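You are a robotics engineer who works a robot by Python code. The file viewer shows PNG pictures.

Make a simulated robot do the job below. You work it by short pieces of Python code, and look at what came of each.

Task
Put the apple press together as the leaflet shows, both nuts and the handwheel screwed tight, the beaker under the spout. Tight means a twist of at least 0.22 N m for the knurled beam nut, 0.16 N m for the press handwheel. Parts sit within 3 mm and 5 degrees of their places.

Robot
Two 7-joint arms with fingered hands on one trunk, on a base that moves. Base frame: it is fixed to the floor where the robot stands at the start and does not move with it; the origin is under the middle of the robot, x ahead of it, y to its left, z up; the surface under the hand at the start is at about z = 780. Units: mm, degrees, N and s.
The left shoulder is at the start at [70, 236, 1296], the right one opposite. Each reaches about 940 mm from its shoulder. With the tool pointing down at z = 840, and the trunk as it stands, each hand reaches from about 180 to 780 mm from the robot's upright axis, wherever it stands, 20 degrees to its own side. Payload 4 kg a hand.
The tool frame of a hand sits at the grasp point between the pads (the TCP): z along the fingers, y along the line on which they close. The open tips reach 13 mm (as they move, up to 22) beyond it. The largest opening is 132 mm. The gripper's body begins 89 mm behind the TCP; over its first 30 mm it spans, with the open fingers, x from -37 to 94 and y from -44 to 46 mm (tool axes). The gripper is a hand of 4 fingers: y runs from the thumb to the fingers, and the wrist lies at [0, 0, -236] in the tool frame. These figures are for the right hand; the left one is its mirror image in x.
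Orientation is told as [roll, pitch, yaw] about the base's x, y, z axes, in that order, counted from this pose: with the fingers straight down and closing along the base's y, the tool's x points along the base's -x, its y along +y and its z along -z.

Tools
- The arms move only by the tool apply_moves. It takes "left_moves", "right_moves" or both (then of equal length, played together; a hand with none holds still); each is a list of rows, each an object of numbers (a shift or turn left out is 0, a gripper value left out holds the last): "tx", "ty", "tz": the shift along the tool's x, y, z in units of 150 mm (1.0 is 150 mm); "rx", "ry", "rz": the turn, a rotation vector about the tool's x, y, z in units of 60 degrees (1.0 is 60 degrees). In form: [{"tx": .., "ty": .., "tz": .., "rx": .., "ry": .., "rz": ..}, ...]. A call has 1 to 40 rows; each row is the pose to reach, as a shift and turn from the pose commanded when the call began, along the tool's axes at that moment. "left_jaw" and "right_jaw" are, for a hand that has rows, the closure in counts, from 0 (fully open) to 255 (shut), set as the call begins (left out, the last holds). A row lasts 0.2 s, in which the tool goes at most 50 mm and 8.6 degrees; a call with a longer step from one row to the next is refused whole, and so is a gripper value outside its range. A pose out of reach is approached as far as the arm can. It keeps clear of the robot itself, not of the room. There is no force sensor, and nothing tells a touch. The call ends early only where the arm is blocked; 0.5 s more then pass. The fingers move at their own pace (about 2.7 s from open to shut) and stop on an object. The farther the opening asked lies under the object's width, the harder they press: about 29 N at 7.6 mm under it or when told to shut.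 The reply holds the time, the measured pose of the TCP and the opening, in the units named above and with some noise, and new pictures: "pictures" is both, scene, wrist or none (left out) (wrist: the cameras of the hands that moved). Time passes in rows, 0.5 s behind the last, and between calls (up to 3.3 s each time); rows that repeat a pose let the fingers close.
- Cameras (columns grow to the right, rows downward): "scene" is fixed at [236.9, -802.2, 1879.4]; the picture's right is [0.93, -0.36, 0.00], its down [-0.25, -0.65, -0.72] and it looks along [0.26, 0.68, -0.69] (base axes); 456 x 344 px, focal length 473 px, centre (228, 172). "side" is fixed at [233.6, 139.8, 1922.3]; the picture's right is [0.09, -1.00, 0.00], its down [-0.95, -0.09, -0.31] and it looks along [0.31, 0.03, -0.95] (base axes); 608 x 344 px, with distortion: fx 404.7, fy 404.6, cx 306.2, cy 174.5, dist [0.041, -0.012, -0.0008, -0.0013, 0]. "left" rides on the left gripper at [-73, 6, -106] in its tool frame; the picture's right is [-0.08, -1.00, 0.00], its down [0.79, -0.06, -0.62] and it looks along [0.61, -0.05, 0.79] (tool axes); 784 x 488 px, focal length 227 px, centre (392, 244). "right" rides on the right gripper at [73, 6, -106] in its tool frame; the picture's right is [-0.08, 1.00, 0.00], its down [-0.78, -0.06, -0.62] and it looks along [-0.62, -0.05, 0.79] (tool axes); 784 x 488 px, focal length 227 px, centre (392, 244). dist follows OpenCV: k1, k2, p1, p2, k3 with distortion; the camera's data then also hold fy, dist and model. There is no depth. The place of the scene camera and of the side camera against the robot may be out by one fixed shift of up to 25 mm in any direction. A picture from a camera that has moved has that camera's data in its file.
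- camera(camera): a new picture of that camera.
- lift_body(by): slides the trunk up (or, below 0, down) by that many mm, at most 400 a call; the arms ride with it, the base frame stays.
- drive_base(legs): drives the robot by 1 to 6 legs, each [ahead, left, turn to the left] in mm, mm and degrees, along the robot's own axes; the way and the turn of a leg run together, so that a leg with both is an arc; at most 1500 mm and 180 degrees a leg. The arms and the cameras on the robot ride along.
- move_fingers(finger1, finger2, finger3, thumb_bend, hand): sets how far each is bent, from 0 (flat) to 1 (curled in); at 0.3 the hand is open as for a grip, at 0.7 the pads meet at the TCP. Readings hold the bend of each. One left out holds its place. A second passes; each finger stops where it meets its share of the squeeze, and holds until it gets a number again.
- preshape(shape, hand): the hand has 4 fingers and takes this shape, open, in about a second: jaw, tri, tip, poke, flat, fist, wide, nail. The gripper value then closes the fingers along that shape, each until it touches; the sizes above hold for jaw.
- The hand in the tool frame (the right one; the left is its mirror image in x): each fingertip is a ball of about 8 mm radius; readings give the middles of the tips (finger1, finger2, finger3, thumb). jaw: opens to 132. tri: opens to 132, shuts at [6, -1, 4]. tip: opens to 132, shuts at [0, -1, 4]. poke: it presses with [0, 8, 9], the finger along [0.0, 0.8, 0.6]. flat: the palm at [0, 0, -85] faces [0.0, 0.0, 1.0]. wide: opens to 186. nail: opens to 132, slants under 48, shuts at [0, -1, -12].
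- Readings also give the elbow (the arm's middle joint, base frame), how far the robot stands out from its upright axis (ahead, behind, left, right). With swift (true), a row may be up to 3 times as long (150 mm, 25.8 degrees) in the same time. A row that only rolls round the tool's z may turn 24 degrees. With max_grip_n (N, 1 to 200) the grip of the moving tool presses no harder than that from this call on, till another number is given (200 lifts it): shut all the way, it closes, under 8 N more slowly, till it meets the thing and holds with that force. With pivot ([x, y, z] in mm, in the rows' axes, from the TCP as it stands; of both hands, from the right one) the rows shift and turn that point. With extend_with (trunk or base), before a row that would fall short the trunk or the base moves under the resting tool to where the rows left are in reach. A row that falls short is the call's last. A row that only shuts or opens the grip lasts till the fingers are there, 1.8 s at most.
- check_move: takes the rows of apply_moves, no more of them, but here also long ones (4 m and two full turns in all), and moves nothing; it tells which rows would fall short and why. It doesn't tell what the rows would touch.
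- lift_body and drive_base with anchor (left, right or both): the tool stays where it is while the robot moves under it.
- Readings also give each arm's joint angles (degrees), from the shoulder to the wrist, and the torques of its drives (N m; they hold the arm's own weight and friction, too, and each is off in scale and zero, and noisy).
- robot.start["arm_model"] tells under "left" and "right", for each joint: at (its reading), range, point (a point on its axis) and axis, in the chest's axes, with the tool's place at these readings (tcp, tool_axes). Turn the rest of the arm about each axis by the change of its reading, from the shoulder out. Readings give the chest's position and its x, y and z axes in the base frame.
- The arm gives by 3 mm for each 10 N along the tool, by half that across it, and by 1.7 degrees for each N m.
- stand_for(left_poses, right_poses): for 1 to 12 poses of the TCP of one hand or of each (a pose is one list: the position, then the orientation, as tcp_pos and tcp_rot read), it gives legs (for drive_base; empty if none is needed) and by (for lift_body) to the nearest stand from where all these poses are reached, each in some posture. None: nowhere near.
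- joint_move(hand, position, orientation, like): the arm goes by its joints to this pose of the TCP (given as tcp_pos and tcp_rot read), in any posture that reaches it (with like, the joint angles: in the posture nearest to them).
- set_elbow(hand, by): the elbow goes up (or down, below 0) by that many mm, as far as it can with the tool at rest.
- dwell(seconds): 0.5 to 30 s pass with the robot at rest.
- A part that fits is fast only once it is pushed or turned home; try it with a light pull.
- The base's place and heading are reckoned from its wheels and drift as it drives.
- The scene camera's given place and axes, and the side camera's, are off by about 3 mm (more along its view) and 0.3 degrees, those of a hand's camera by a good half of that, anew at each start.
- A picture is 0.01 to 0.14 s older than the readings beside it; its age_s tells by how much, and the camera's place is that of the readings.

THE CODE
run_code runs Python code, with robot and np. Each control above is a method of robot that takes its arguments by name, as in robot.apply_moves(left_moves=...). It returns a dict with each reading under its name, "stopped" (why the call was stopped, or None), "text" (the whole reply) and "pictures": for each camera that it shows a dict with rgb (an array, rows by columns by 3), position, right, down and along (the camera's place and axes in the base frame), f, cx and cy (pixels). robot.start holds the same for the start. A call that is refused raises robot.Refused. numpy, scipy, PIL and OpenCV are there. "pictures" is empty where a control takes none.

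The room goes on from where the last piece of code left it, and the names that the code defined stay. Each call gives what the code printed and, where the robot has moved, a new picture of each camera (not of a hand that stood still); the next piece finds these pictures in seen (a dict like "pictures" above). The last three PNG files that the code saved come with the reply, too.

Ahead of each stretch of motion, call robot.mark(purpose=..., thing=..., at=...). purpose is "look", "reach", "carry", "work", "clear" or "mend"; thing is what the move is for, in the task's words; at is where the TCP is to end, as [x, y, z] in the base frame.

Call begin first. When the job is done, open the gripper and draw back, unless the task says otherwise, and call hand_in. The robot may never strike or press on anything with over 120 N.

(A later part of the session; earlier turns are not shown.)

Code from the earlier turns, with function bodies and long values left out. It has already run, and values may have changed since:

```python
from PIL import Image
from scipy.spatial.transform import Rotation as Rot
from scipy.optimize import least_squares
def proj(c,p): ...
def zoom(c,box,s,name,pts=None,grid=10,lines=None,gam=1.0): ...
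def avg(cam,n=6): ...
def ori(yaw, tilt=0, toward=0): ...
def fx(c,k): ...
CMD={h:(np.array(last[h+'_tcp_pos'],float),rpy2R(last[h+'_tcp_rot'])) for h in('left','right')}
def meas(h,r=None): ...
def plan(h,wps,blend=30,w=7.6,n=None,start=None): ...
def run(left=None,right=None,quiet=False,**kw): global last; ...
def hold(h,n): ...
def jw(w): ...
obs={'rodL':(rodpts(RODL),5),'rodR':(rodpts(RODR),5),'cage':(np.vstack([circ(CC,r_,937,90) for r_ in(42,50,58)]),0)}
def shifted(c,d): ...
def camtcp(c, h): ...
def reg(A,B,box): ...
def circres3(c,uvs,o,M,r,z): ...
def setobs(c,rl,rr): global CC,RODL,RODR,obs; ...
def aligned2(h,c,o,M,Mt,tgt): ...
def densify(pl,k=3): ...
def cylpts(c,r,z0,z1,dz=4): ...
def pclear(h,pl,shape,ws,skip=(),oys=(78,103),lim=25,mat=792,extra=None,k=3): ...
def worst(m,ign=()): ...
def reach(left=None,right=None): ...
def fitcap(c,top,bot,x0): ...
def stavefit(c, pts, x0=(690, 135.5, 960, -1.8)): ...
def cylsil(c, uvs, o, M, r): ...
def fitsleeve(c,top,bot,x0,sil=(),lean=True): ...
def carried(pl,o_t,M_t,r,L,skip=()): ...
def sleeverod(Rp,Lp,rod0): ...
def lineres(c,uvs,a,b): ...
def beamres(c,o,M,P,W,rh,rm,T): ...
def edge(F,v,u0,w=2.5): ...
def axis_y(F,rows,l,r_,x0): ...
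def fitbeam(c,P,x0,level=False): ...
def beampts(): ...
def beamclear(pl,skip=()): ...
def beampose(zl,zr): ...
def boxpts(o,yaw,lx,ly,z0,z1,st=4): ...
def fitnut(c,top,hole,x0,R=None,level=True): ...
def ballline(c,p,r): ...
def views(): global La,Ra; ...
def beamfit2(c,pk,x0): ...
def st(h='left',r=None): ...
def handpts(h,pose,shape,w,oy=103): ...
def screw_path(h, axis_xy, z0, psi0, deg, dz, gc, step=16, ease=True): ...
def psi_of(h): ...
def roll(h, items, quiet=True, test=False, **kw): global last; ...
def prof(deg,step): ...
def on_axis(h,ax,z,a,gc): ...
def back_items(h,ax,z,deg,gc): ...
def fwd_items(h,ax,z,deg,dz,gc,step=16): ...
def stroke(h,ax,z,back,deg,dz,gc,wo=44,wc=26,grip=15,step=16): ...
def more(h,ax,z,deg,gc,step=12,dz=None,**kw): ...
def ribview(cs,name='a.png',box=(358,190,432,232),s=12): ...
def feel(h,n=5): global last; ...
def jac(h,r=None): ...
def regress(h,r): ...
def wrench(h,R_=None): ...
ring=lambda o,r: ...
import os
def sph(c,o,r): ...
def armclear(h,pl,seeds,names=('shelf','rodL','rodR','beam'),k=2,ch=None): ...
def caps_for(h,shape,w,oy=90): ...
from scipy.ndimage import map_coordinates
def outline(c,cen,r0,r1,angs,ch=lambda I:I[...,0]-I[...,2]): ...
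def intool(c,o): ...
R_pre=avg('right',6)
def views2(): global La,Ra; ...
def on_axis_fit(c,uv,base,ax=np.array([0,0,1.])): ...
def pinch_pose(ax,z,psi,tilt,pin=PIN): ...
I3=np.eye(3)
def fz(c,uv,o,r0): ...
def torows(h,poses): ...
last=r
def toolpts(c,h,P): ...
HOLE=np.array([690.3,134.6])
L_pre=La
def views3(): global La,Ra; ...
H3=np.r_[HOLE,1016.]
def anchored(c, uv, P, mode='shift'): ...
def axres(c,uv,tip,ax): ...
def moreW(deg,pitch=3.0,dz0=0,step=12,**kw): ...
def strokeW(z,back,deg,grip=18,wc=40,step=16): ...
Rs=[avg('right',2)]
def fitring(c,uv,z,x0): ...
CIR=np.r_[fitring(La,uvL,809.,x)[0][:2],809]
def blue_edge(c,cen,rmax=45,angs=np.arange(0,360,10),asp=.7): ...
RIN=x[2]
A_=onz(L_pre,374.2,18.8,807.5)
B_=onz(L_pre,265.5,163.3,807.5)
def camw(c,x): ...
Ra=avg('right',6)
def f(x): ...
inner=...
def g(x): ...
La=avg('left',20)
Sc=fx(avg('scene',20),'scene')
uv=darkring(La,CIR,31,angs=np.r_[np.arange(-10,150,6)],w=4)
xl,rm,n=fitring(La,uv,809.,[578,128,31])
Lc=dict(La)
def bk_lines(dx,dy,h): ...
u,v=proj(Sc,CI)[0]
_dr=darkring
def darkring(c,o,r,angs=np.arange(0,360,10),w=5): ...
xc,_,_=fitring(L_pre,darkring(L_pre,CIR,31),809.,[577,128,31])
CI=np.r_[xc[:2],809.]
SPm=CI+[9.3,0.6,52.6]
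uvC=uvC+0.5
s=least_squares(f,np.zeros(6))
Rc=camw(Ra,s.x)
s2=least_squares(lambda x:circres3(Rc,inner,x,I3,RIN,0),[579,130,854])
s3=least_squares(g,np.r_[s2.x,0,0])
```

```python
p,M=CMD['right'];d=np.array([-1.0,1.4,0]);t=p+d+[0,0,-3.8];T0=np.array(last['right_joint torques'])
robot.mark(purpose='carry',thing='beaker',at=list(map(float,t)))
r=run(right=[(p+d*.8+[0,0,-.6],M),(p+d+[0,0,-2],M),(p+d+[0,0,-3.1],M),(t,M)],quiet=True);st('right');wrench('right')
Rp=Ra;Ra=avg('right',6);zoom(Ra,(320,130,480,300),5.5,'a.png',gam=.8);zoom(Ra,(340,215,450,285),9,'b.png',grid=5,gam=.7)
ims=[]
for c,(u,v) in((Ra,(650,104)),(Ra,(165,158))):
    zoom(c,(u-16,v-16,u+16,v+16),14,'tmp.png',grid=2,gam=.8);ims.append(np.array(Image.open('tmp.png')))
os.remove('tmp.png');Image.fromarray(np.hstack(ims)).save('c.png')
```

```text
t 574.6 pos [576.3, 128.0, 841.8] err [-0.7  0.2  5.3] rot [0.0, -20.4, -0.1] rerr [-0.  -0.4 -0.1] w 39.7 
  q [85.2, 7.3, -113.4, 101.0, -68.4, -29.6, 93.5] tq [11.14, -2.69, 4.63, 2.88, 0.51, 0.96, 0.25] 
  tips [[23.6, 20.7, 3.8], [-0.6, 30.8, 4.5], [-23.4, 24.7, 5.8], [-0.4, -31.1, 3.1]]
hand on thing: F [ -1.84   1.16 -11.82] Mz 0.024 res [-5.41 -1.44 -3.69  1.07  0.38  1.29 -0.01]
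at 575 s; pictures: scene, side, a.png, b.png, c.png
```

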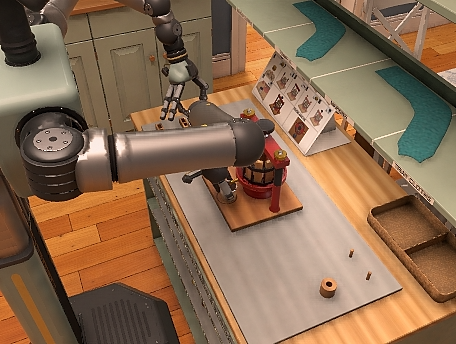

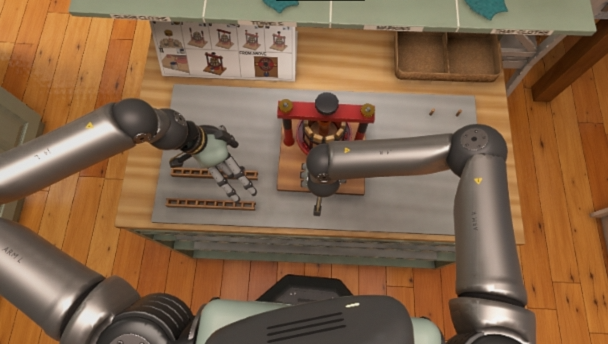

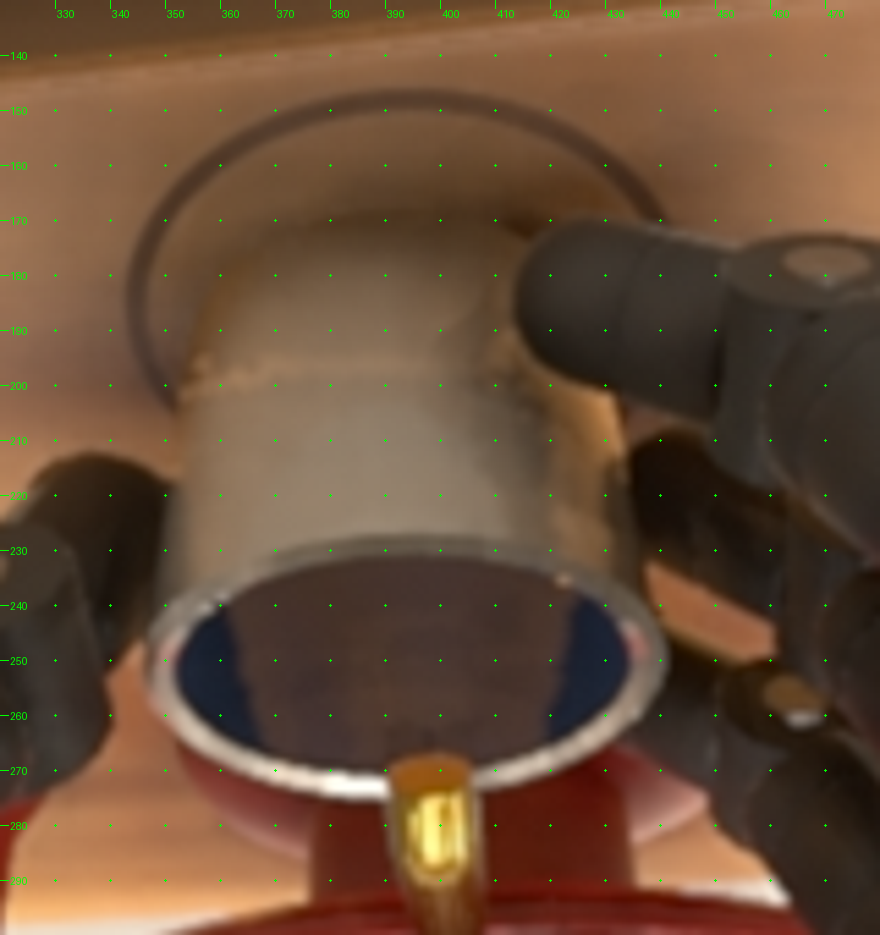

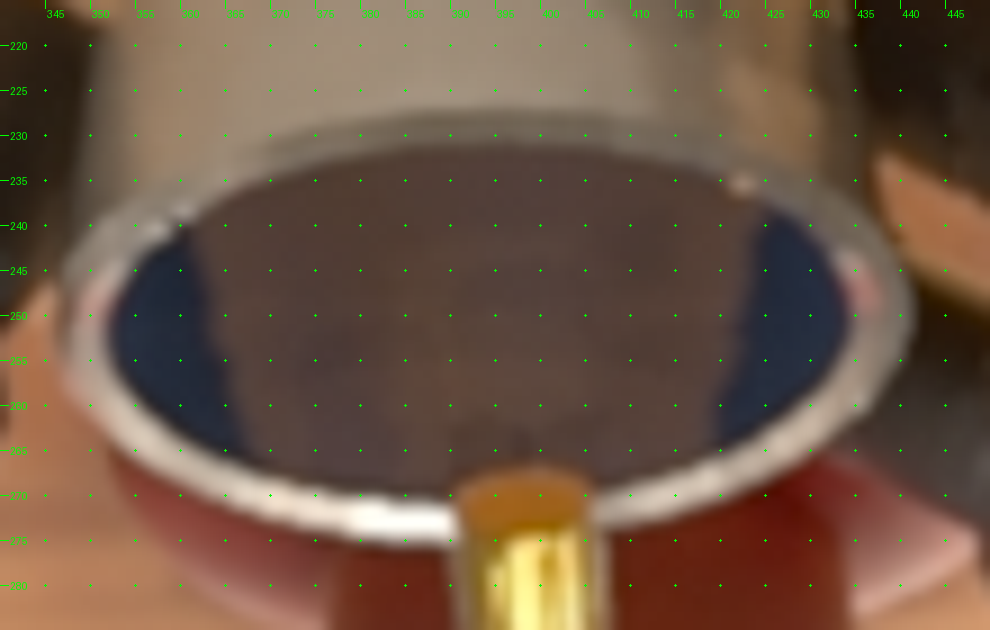

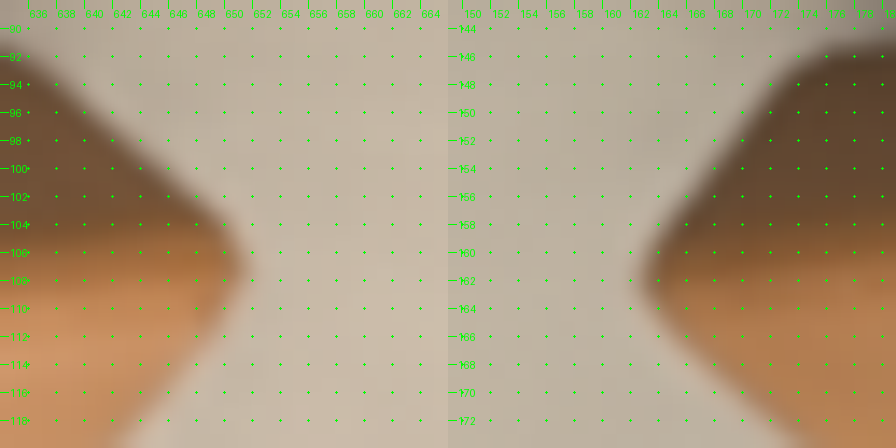

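```python
Sc2=fx(avg('scene',30),'scene');La=avg('left',20)
uv=darkring(Sc,CI+[-2.2,5.7,-.5],31,angs=np.r_[np.arange(150,360,8)],w=8);print(fitring(Sc,uv,808.5,[577,134,31]))
uv=darkring(Sc2,CI+[-2.2,5.7,-.5],31,angs=np.r_[np.arange(150,360,8)],w=8);xs,rm,n=fitring(Sc2,uv,808.5,[577,134,31]);print(xs,rm,n)
Sk=dict(Sc2);Sk['position']=Sc2['position']+np.r_[CI[:2]-xs[:2],0.5]
u,v=proj(Sk,CI)[0];print(u,v)
zoom(Sk,(u-14,v-20,u+16,v+10),30,'a.png',gam=.8,grid=2,lines=[ring(CI,31.07),ring(CI+[0,0,44.6],22.7),ring(CI+[0,0,45.5],25.7)])
uv=darkring(La,CIR,31,angs=np.r_[np.arange(-10,150,6)],w=4);xl,rm,n=fitring(La,uv,809.,[578,128,31]);print(xl,rm,n)
Lc=dict(La);Lc['position']=La['position']+np.r_[CI[:2]-xl[:2],0]
zoom(Lc,(335,170,390,225),16,'b.png',grid=5,gam=.6,lines=[ring(CI,31.07),ring(CI+[0,0,2.5],24),ring(CI+[0,0,15],24.6)])
```

```text
(array([577.33, 132.03,  30.64]), np.float64(0.17225008596957903), 27)
[577.29 131.91  30.56] 0.15905761135643323 26
226.801540521124 196.51747424412338
[578.4  127.66  30.97] 0.18802632025824143 27
at 575 s; pictures: a.png, b.png
```

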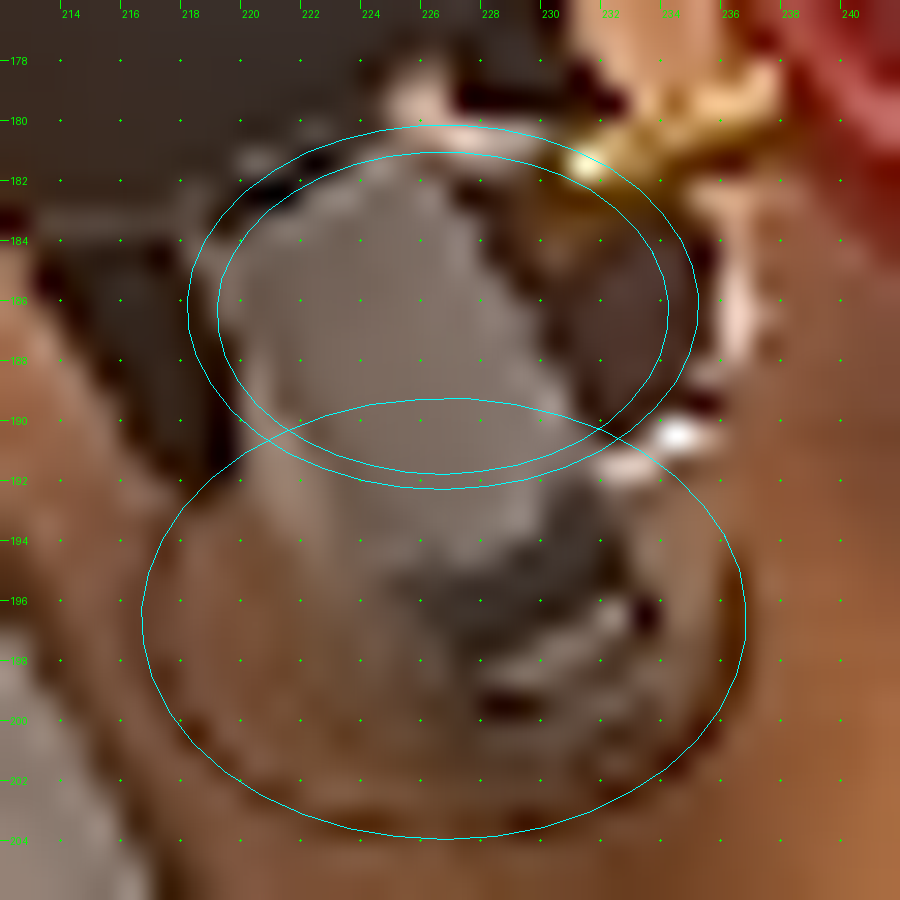

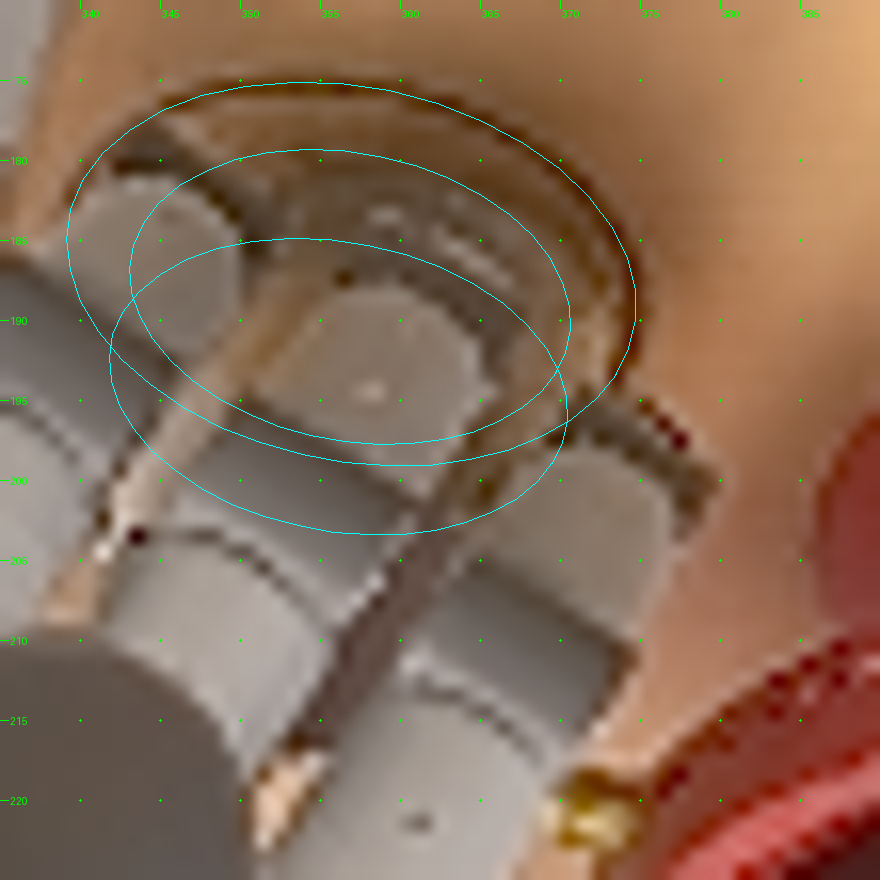

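```python
print(p);t=p+[-4.6,1.45,-1.0]
pl=[(p+d_,M) for d_ in([-1.0,1.4,-1],[-1.3,1.4,1.6],[-3.2,1.45,1.9],[-4.6,1.45,1.7],[-4.6,1.45,0.2],[-4.6,1.45,-1.0])]
robot.mark(purpose='carry',thing='beaker',at=list(map(float,t)))
r=run(right=pl,quiet=True);st('right');wrench('right')
Ra=avg('right',6);Sc2=fx(avg('scene',30),'scene')
uv=darkring(Sc2,CI+[-2.2,3.7,-.5],31,angs=np.r_[np.arange(150,360,8)],w=8);xs,rm,n=fitring(Sc2,uv,808.5,[577,134,31]);print(xs,rm,n)
Sk=dict(Sc2);Sk['position']=Sc2['position']+np.r_[CI[:2]-xs[:2],0.5]
u,v=proj(Sk,CI)[0]
zoom(Sk,(u-14,v-20,u+16,v+10),30,'a.png',gam=.8,grid=2,lines=[ring(CI,31.07),ring(CI+[0,0,44.6],22.7),ring(CI+[0,0,45.5],25.7)])
zoom(Ra,(335,135,455,285),7,'b.png',grid=5,gam=.7)
```

```text
[577.99 126.4  840.29]
t 576.2 pos [573.1, 129.1, 841.7] err [-0.3  1.2  2.4] rot [-0.1, -20.1, -0.1] rerr [-0.1 -0.1 -0.1] w 39.7 
  q [85.1, 7.1, -113.3, 101.5, -68.9, -29.7, 94.1] tq [12.82, -1.52, 6.21, 1.89, 0.4, 0.5, 0.4] 
  tips [[23.6, 20.7, 3.8], [-0.6, 30.8, 4.5], [-23.4, 24.7, 5.8], [-0.2, -30.9, 4.2]]
hand on thing: F [-0.59  0.69 -8.39] Mz -0.150 res [-3.84 -0.26 -2.14 -0.    0.27  0.82  0.14]
[577.29 132.57  31.  ] 0.163114160594014 26
at 576 s; pictures: scene, right, side, a.png, b.png
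```

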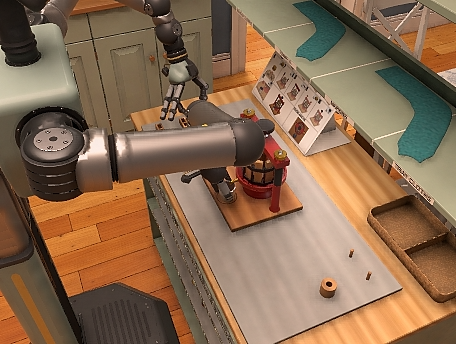

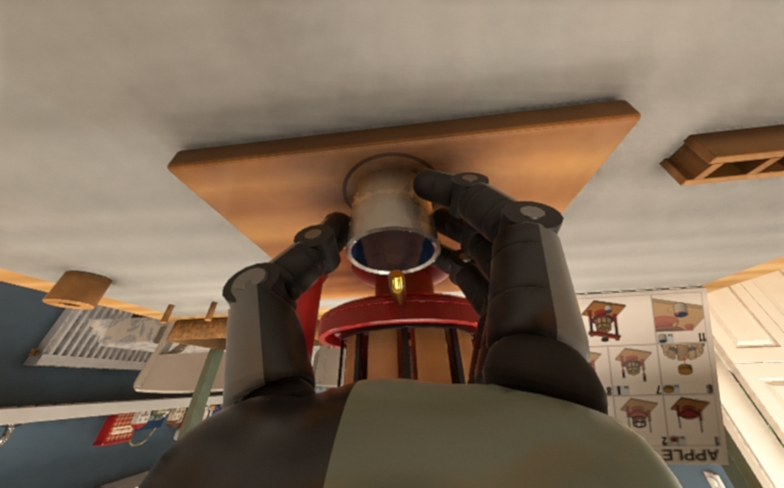

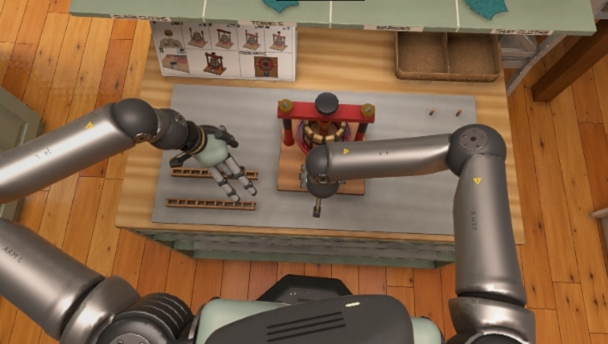

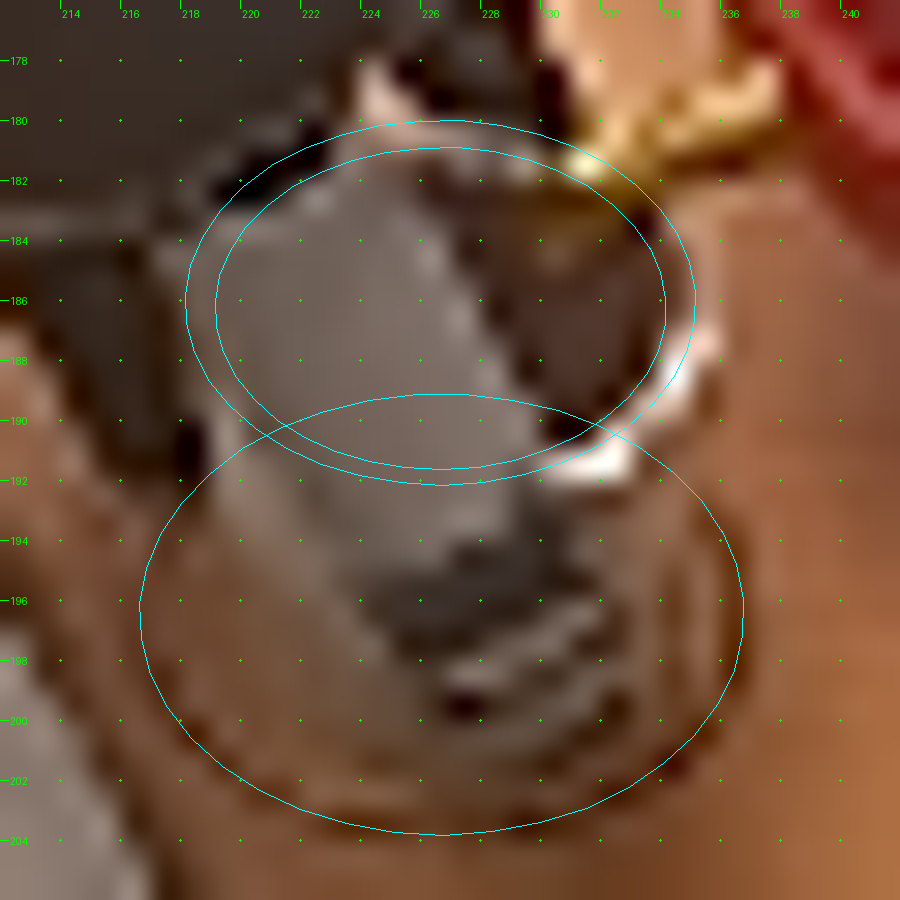

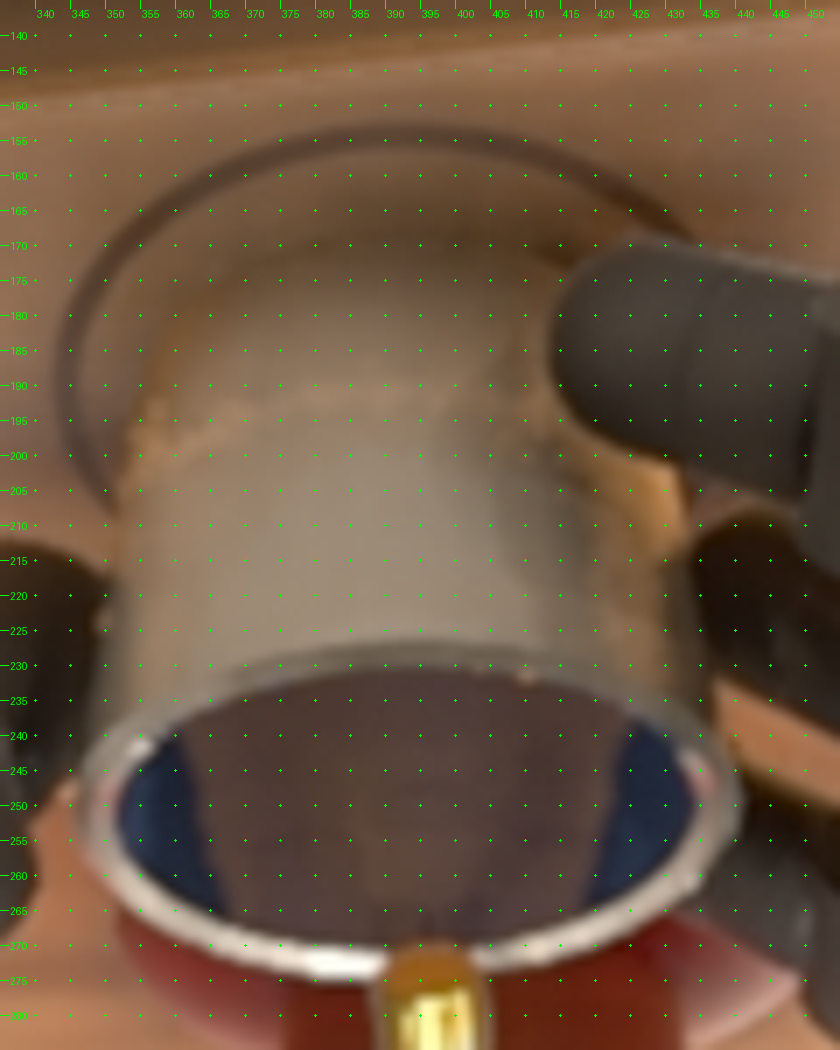

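```python
p,M=CMD['right'];obs['beaker']=(cylpts(CI,26,809,855),0)
pe=np.array([500,-120,985.])
pl=plan('right',[(p+[-48,0,48],M,20),(np.array([505,40,950.]),M),(pe,ori(10,14,0))],blend=35)
pc=pclear('right',[(p,M)]+pl,'jaw',[76],lim=40,extra=handpts('left',CMD['left'],'tip',48));print(len(pl),pc)
if worst(pc)>6 and reach(right=pl):
    robot.mark(purpose='clear',thing='beaker',at=list(map(float,pe)))
    r=run(right=hold('right',1),right_jaw=jw(76),quiet=True);print(r['right_width'],r['right_fingertips'])
    r=run(right=pl,quiet=True);st('right')
    Sd=fx(avg('side',20),'side');Sc=fx(avg('scene',20),'scene');La=avg('left',10);Ra=avg('right',6)
    zoom(Sd,(270,85,385,200),8,'a.png',grid=0,gam=.9);zoom(La,(325,160,505,360),5,'b.png',grid=0,gam=.9);zoom(Sc,(195,100,310,240),7,'c.png',grid=0,gam=.9)
```

```text
12 {'mat': (27.0, 'f23_0', 0.0), 'beaker': (11.7, 'f-23_0', 1.3), 'board': (10.4, 'f23_0', 0.0), 'spout': (33.1, 'f-23_0', 1.3), 'tray': (22.1, 'f-23_1', 0.0)}
76.0 [[22.5, 44.4, 4.9], [0.3, 45.9, 6.0], [-23.3, 45.8, 4.7], [0.0, -46.3, 4.3]]
t 581.3 pos [498.8, -119.1, 985.0] err [-1.2  0.9  0. ] rot [-2.3, -13.7, 10.3] rerr [0.2 0.1 0. ] w 76.0 
  q [116.7, 54.8, -122.4, 140.7, -70.0, -11.9, 71.8] tq [9.66, -4.27, 6.34, 0.63, 0.12, -0.19, 0.36] 
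  tips [[22.5, 44.4, 4.9], [0.3, 45.9, 6.0], [-23.3, 45.8, 4.7], [0.0, -46.3, 4.3]]
at 581 s; pictures: scene, right, side, a.png, b.png, c.png
```

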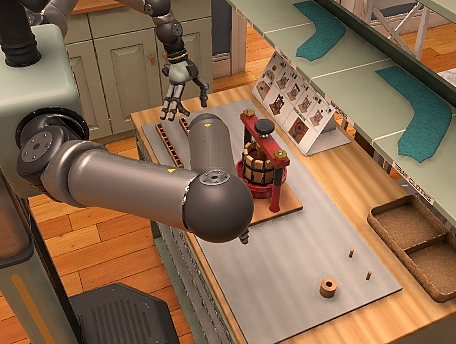

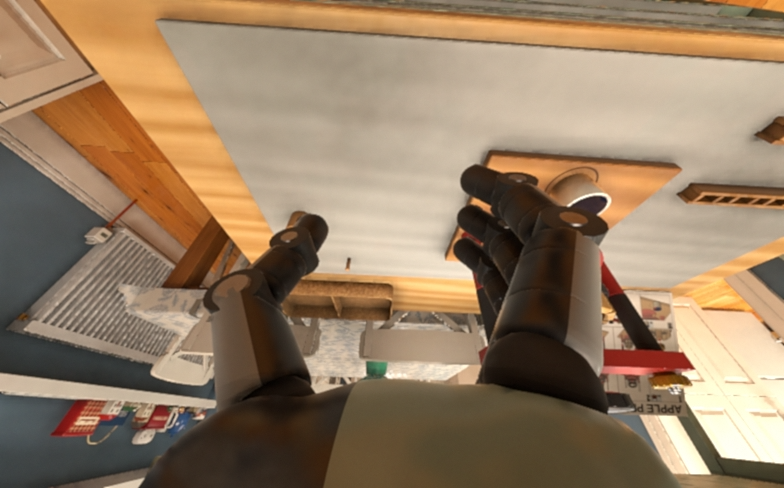

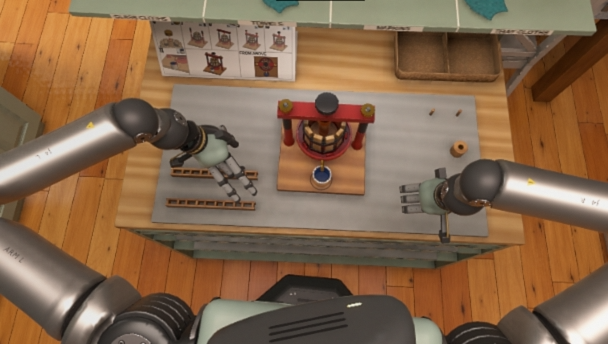

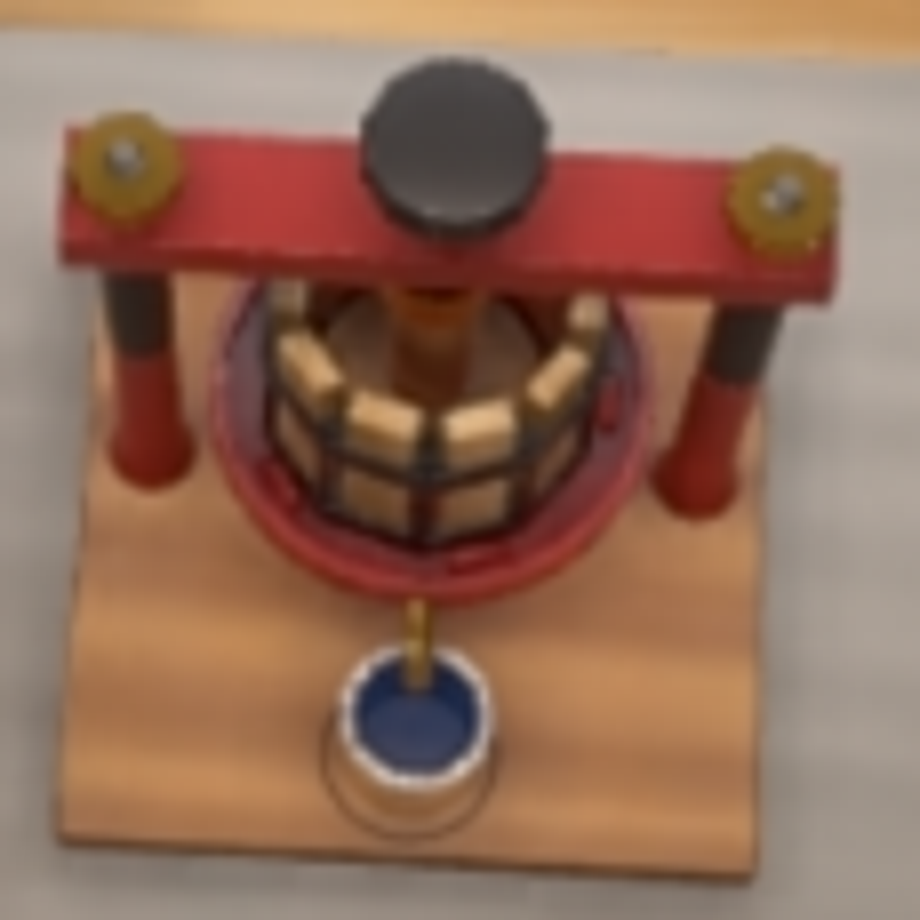

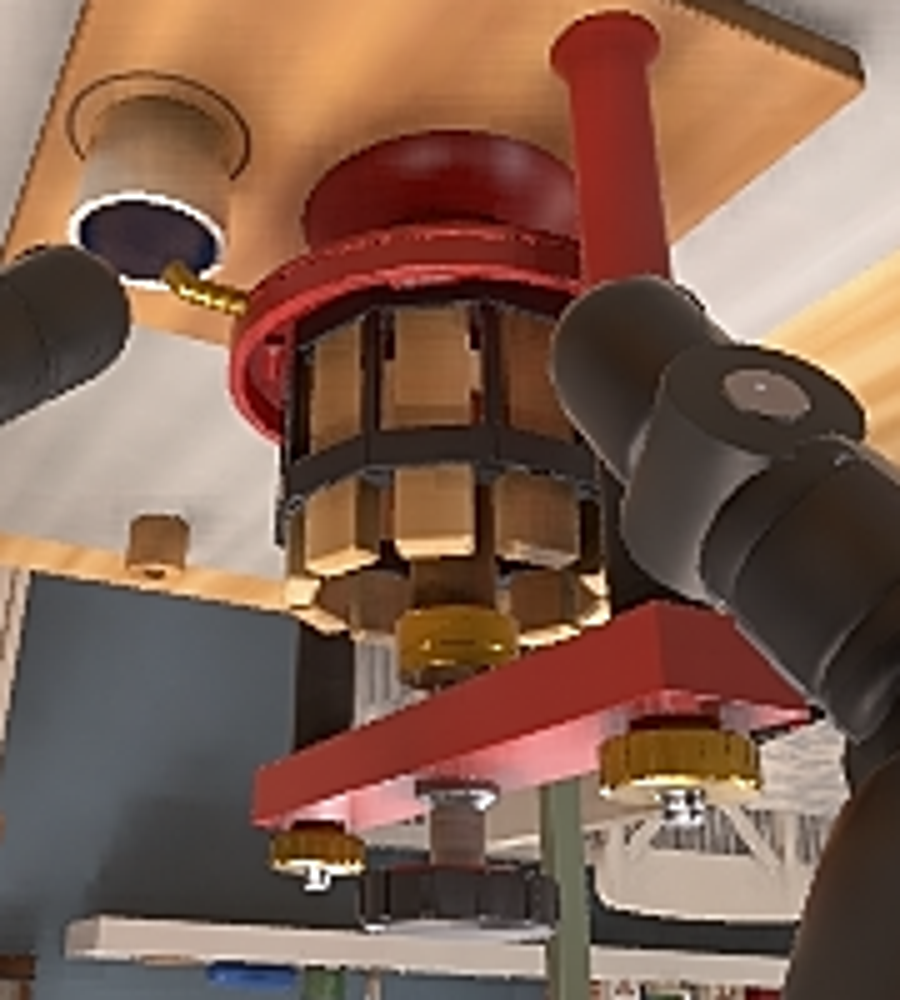

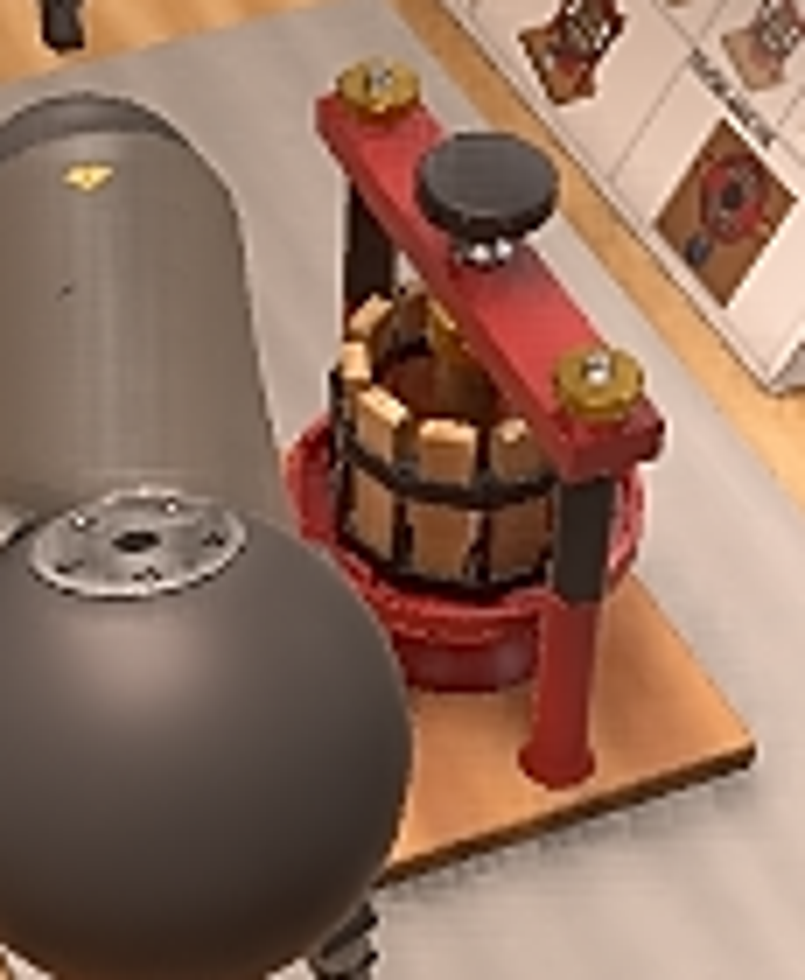

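```python
def edge_ring(c,o,r,w,angs,sign=1):
    I=c['rgb'].astype(float);G=I[...,0]+I[...,1];out=[]
    for a in np.radians(angs):
        rr=np.arange(r-w,r+w,.1);uv=proj(c,o+np.c_[rr*np.cos(a),rr*np.sin(a),0*rr]);pr=map_coordinates(G,[uv[:,1]-.5,uv[:,0]-.5],order=3)
        out.append(uv[np.argmax(sign*np.gradient(pr))])
    return np.array(out)
cams={}
for nm,c,an,w in(('side',Sd,np.arange(115,250,6),4),('left',La,np.arange(20,200,6),3)):
    x0=np.array([578,129,809.])
    for k in range(2):
        uv=darkring(c,x0,31,angs=an,w=w);s_=least_squares(lambda x:circres3(c,uv,np.r_[x,809],I3,31.05 if nm=='left' else 30.6,0),x0[:2],loss='soft_l1',f_scale=.2);x0=np.r_[s_.x,809]
    k_=dict(c);k_['position']=c['position']+(CI-x0);cams[nm]=k_;print(nm,x0,len(uv),np.sqrt(np.mean(s_.fun**2)))
E={'side':edge_ring(cams['side'],CI+[0,0,44.5],22.7,5,np.arange(40,330,10)),'left':edge_ring(cams['left'],CI+[0,0,44.5],22.7,4,np.arange(0,200,10))}
s_=least_squares(lambda x:np.r_[circres3(cams['side'],E['side'],x[:3],I3,x[3],0),circres3(cams['left'],E['left'],x[:3],I3,x[3],0)],np.r_[CI+[0,0,44.5],22.7],loss='soft_l1',f_scale=.3)
print('beaker rim - circle',s_.x[:3]-CI,s_.x[3],np.sqrt(np.mean(s_.fun**2)))
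ob=s_.x[:3]
zoom(cams['side'],(305,160,337,194),26,'a.png',grid=0,lines=[ring(CI,30.6),ring(ob,s_.x[3])])
zoom(cams['left'],(335,170,380,222),18,'b.png',grid=0,lines=[ring(CI,31),ring(ob,s_.x[3])])
zoom(La,(395,262,440,340),13,'c.png',grid=2,gam=.8)
```

```text
side [576.46 127.68 809.  ] 22 0.066865141573192
left [578.35 127.82 809.  ] 30 0.09845870401299754
beaker rim - circle [ 1.14 -0.62 43.8 ] 22.42406692782302 0.22536481882036796
at 581 s; pictures: a.png, b.png, c.png
```

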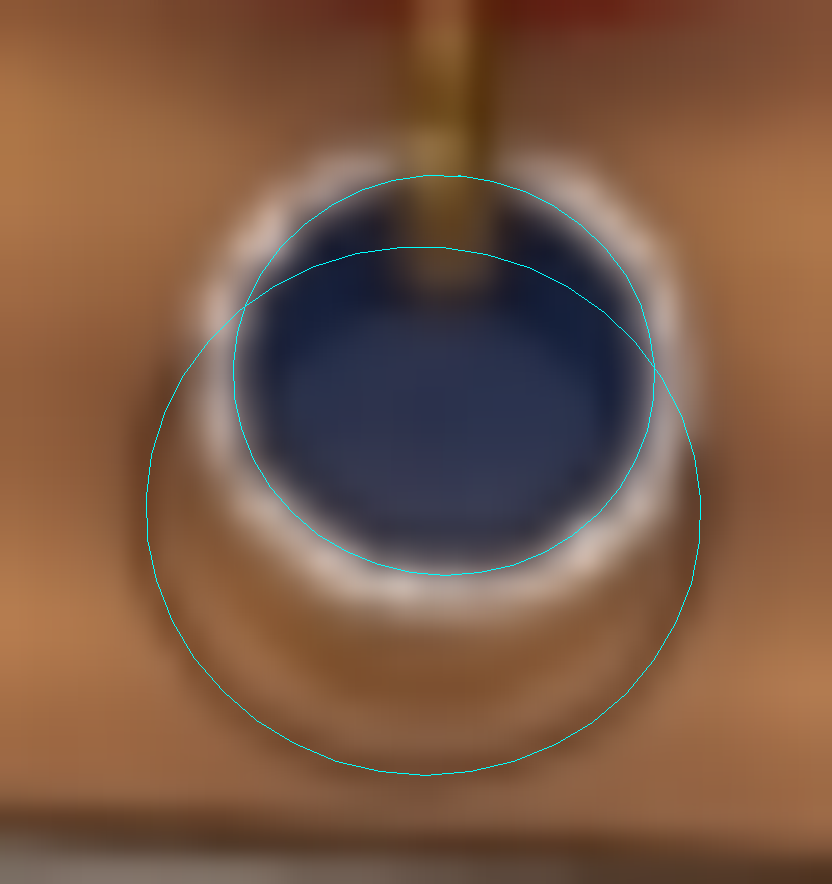

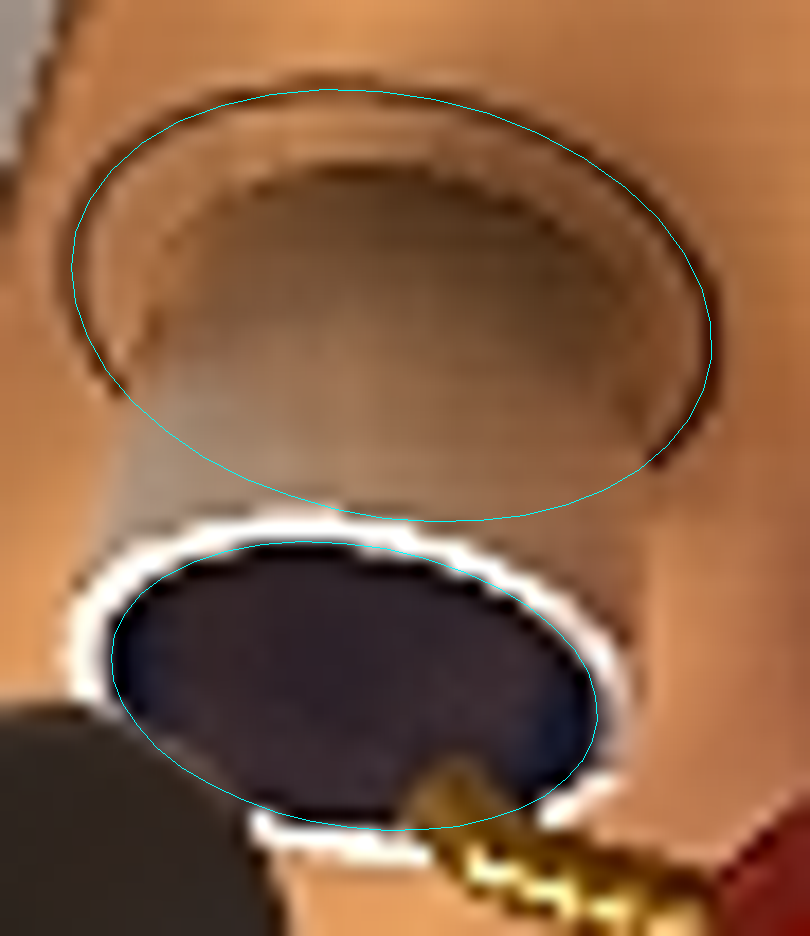

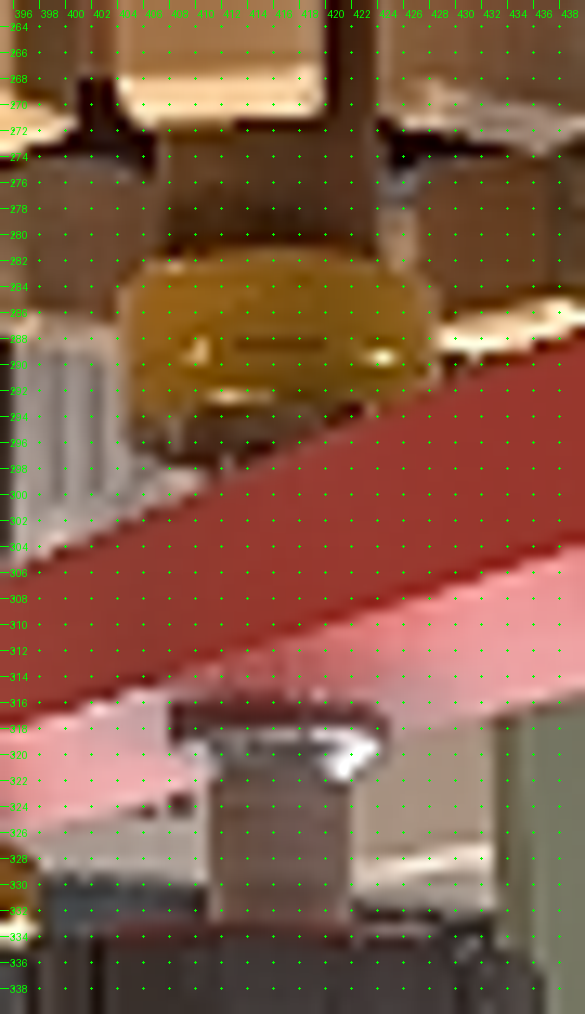

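```python
def lat(c,ref_uv,ref,uv,z):
    k=anchored(c,ref_uv,ref);P=np.r_[ref[:2],z];d=P-k['position'];n=np.array([-d[1],d[0],0]);n/=np.linalg.norm(n)
    u0=proj(k,P)[0];J=proj(k,P+n)[0]-u0;print('  axis px',u0,'offset along',n[:2],'= %.2f'%((uv[0]-u0[0]-(uv[1]-u0[1])*0)/J[0]));return n[:2],(uv[0]-u0[0])/J[0]
zoom(L_pre,(360,252,404,308),14,'a.png',grid=2,gam=.8)
c=Rs[-1];zoom(c,(365,125,425,175),14,'b.png',grid=2,gam=.8)
zoom(R_pre,(400,275,440,325),16,'c.png',grid=2,gam=.8)
lat(La,(416.4,317.5),np.r_[HOLE,1017.],(416.3,289),977)
lat(L_pre,(380.6,301.6),H3,(383.4,268),977)
```

```text
moved [-1.3  -0.5  -1.57]
  axis px [415.93 291.26] offset along [0.85 0.53] = 0.58
moved [-0.71  0.51 -3.05]
  axis px [382.16 271.71] offset along [0.7  0.72] = 1.60
at 581 s; pictures: a.png, b.png, c.png
```

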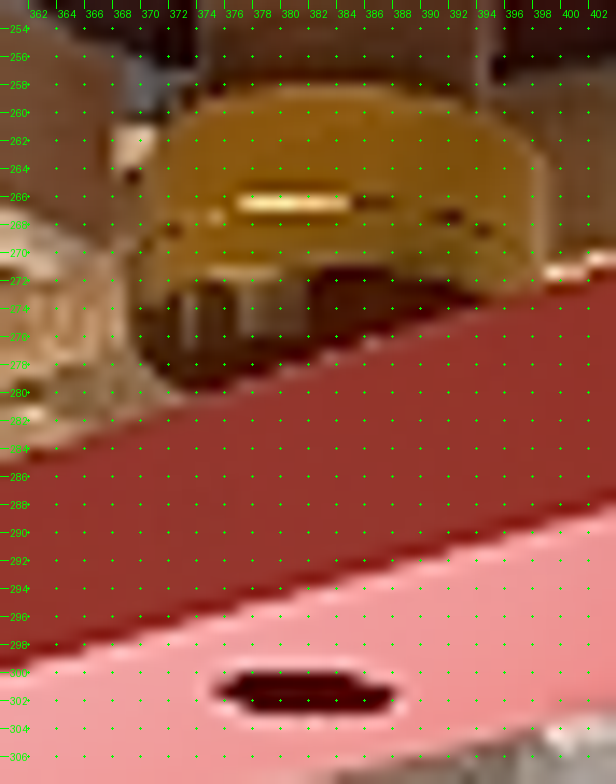

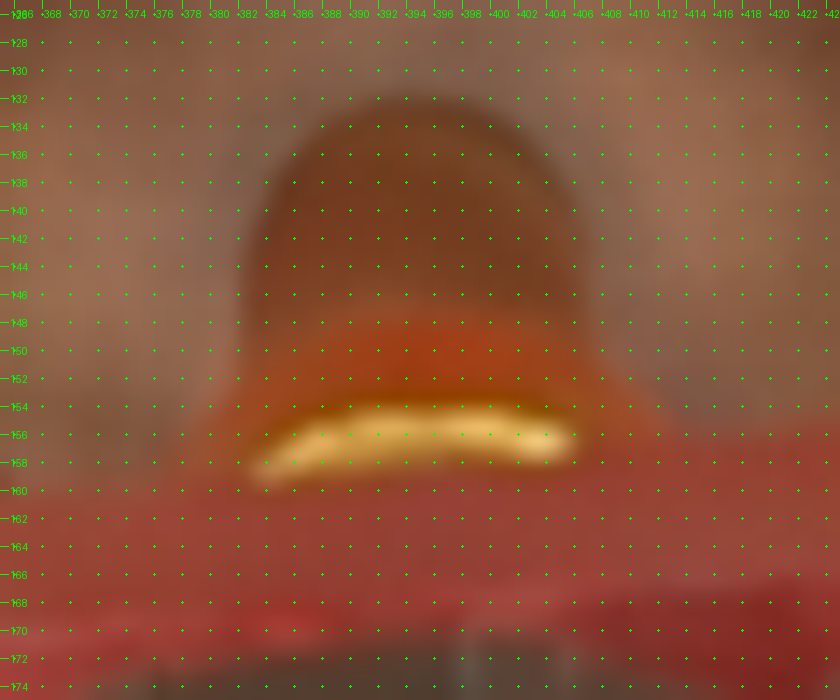

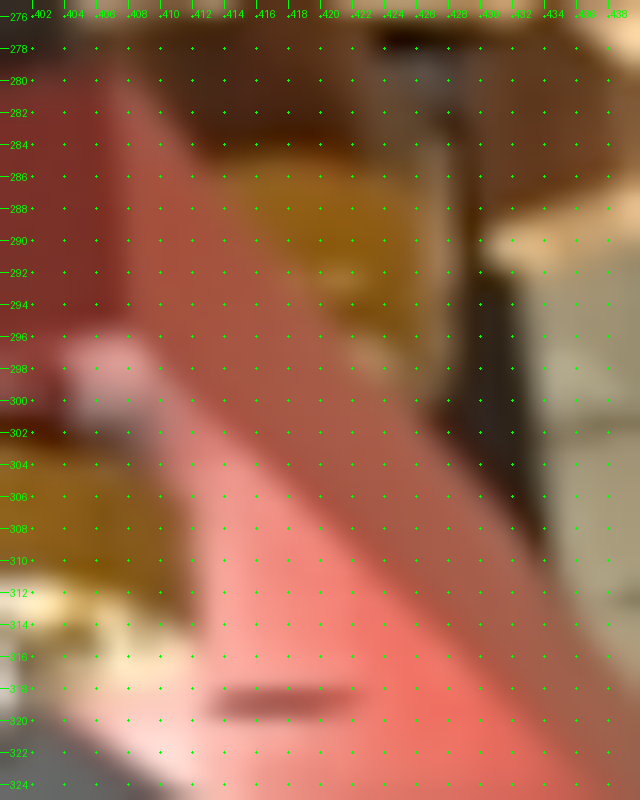

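Request:
hand_in()

```text
Handed in.
```

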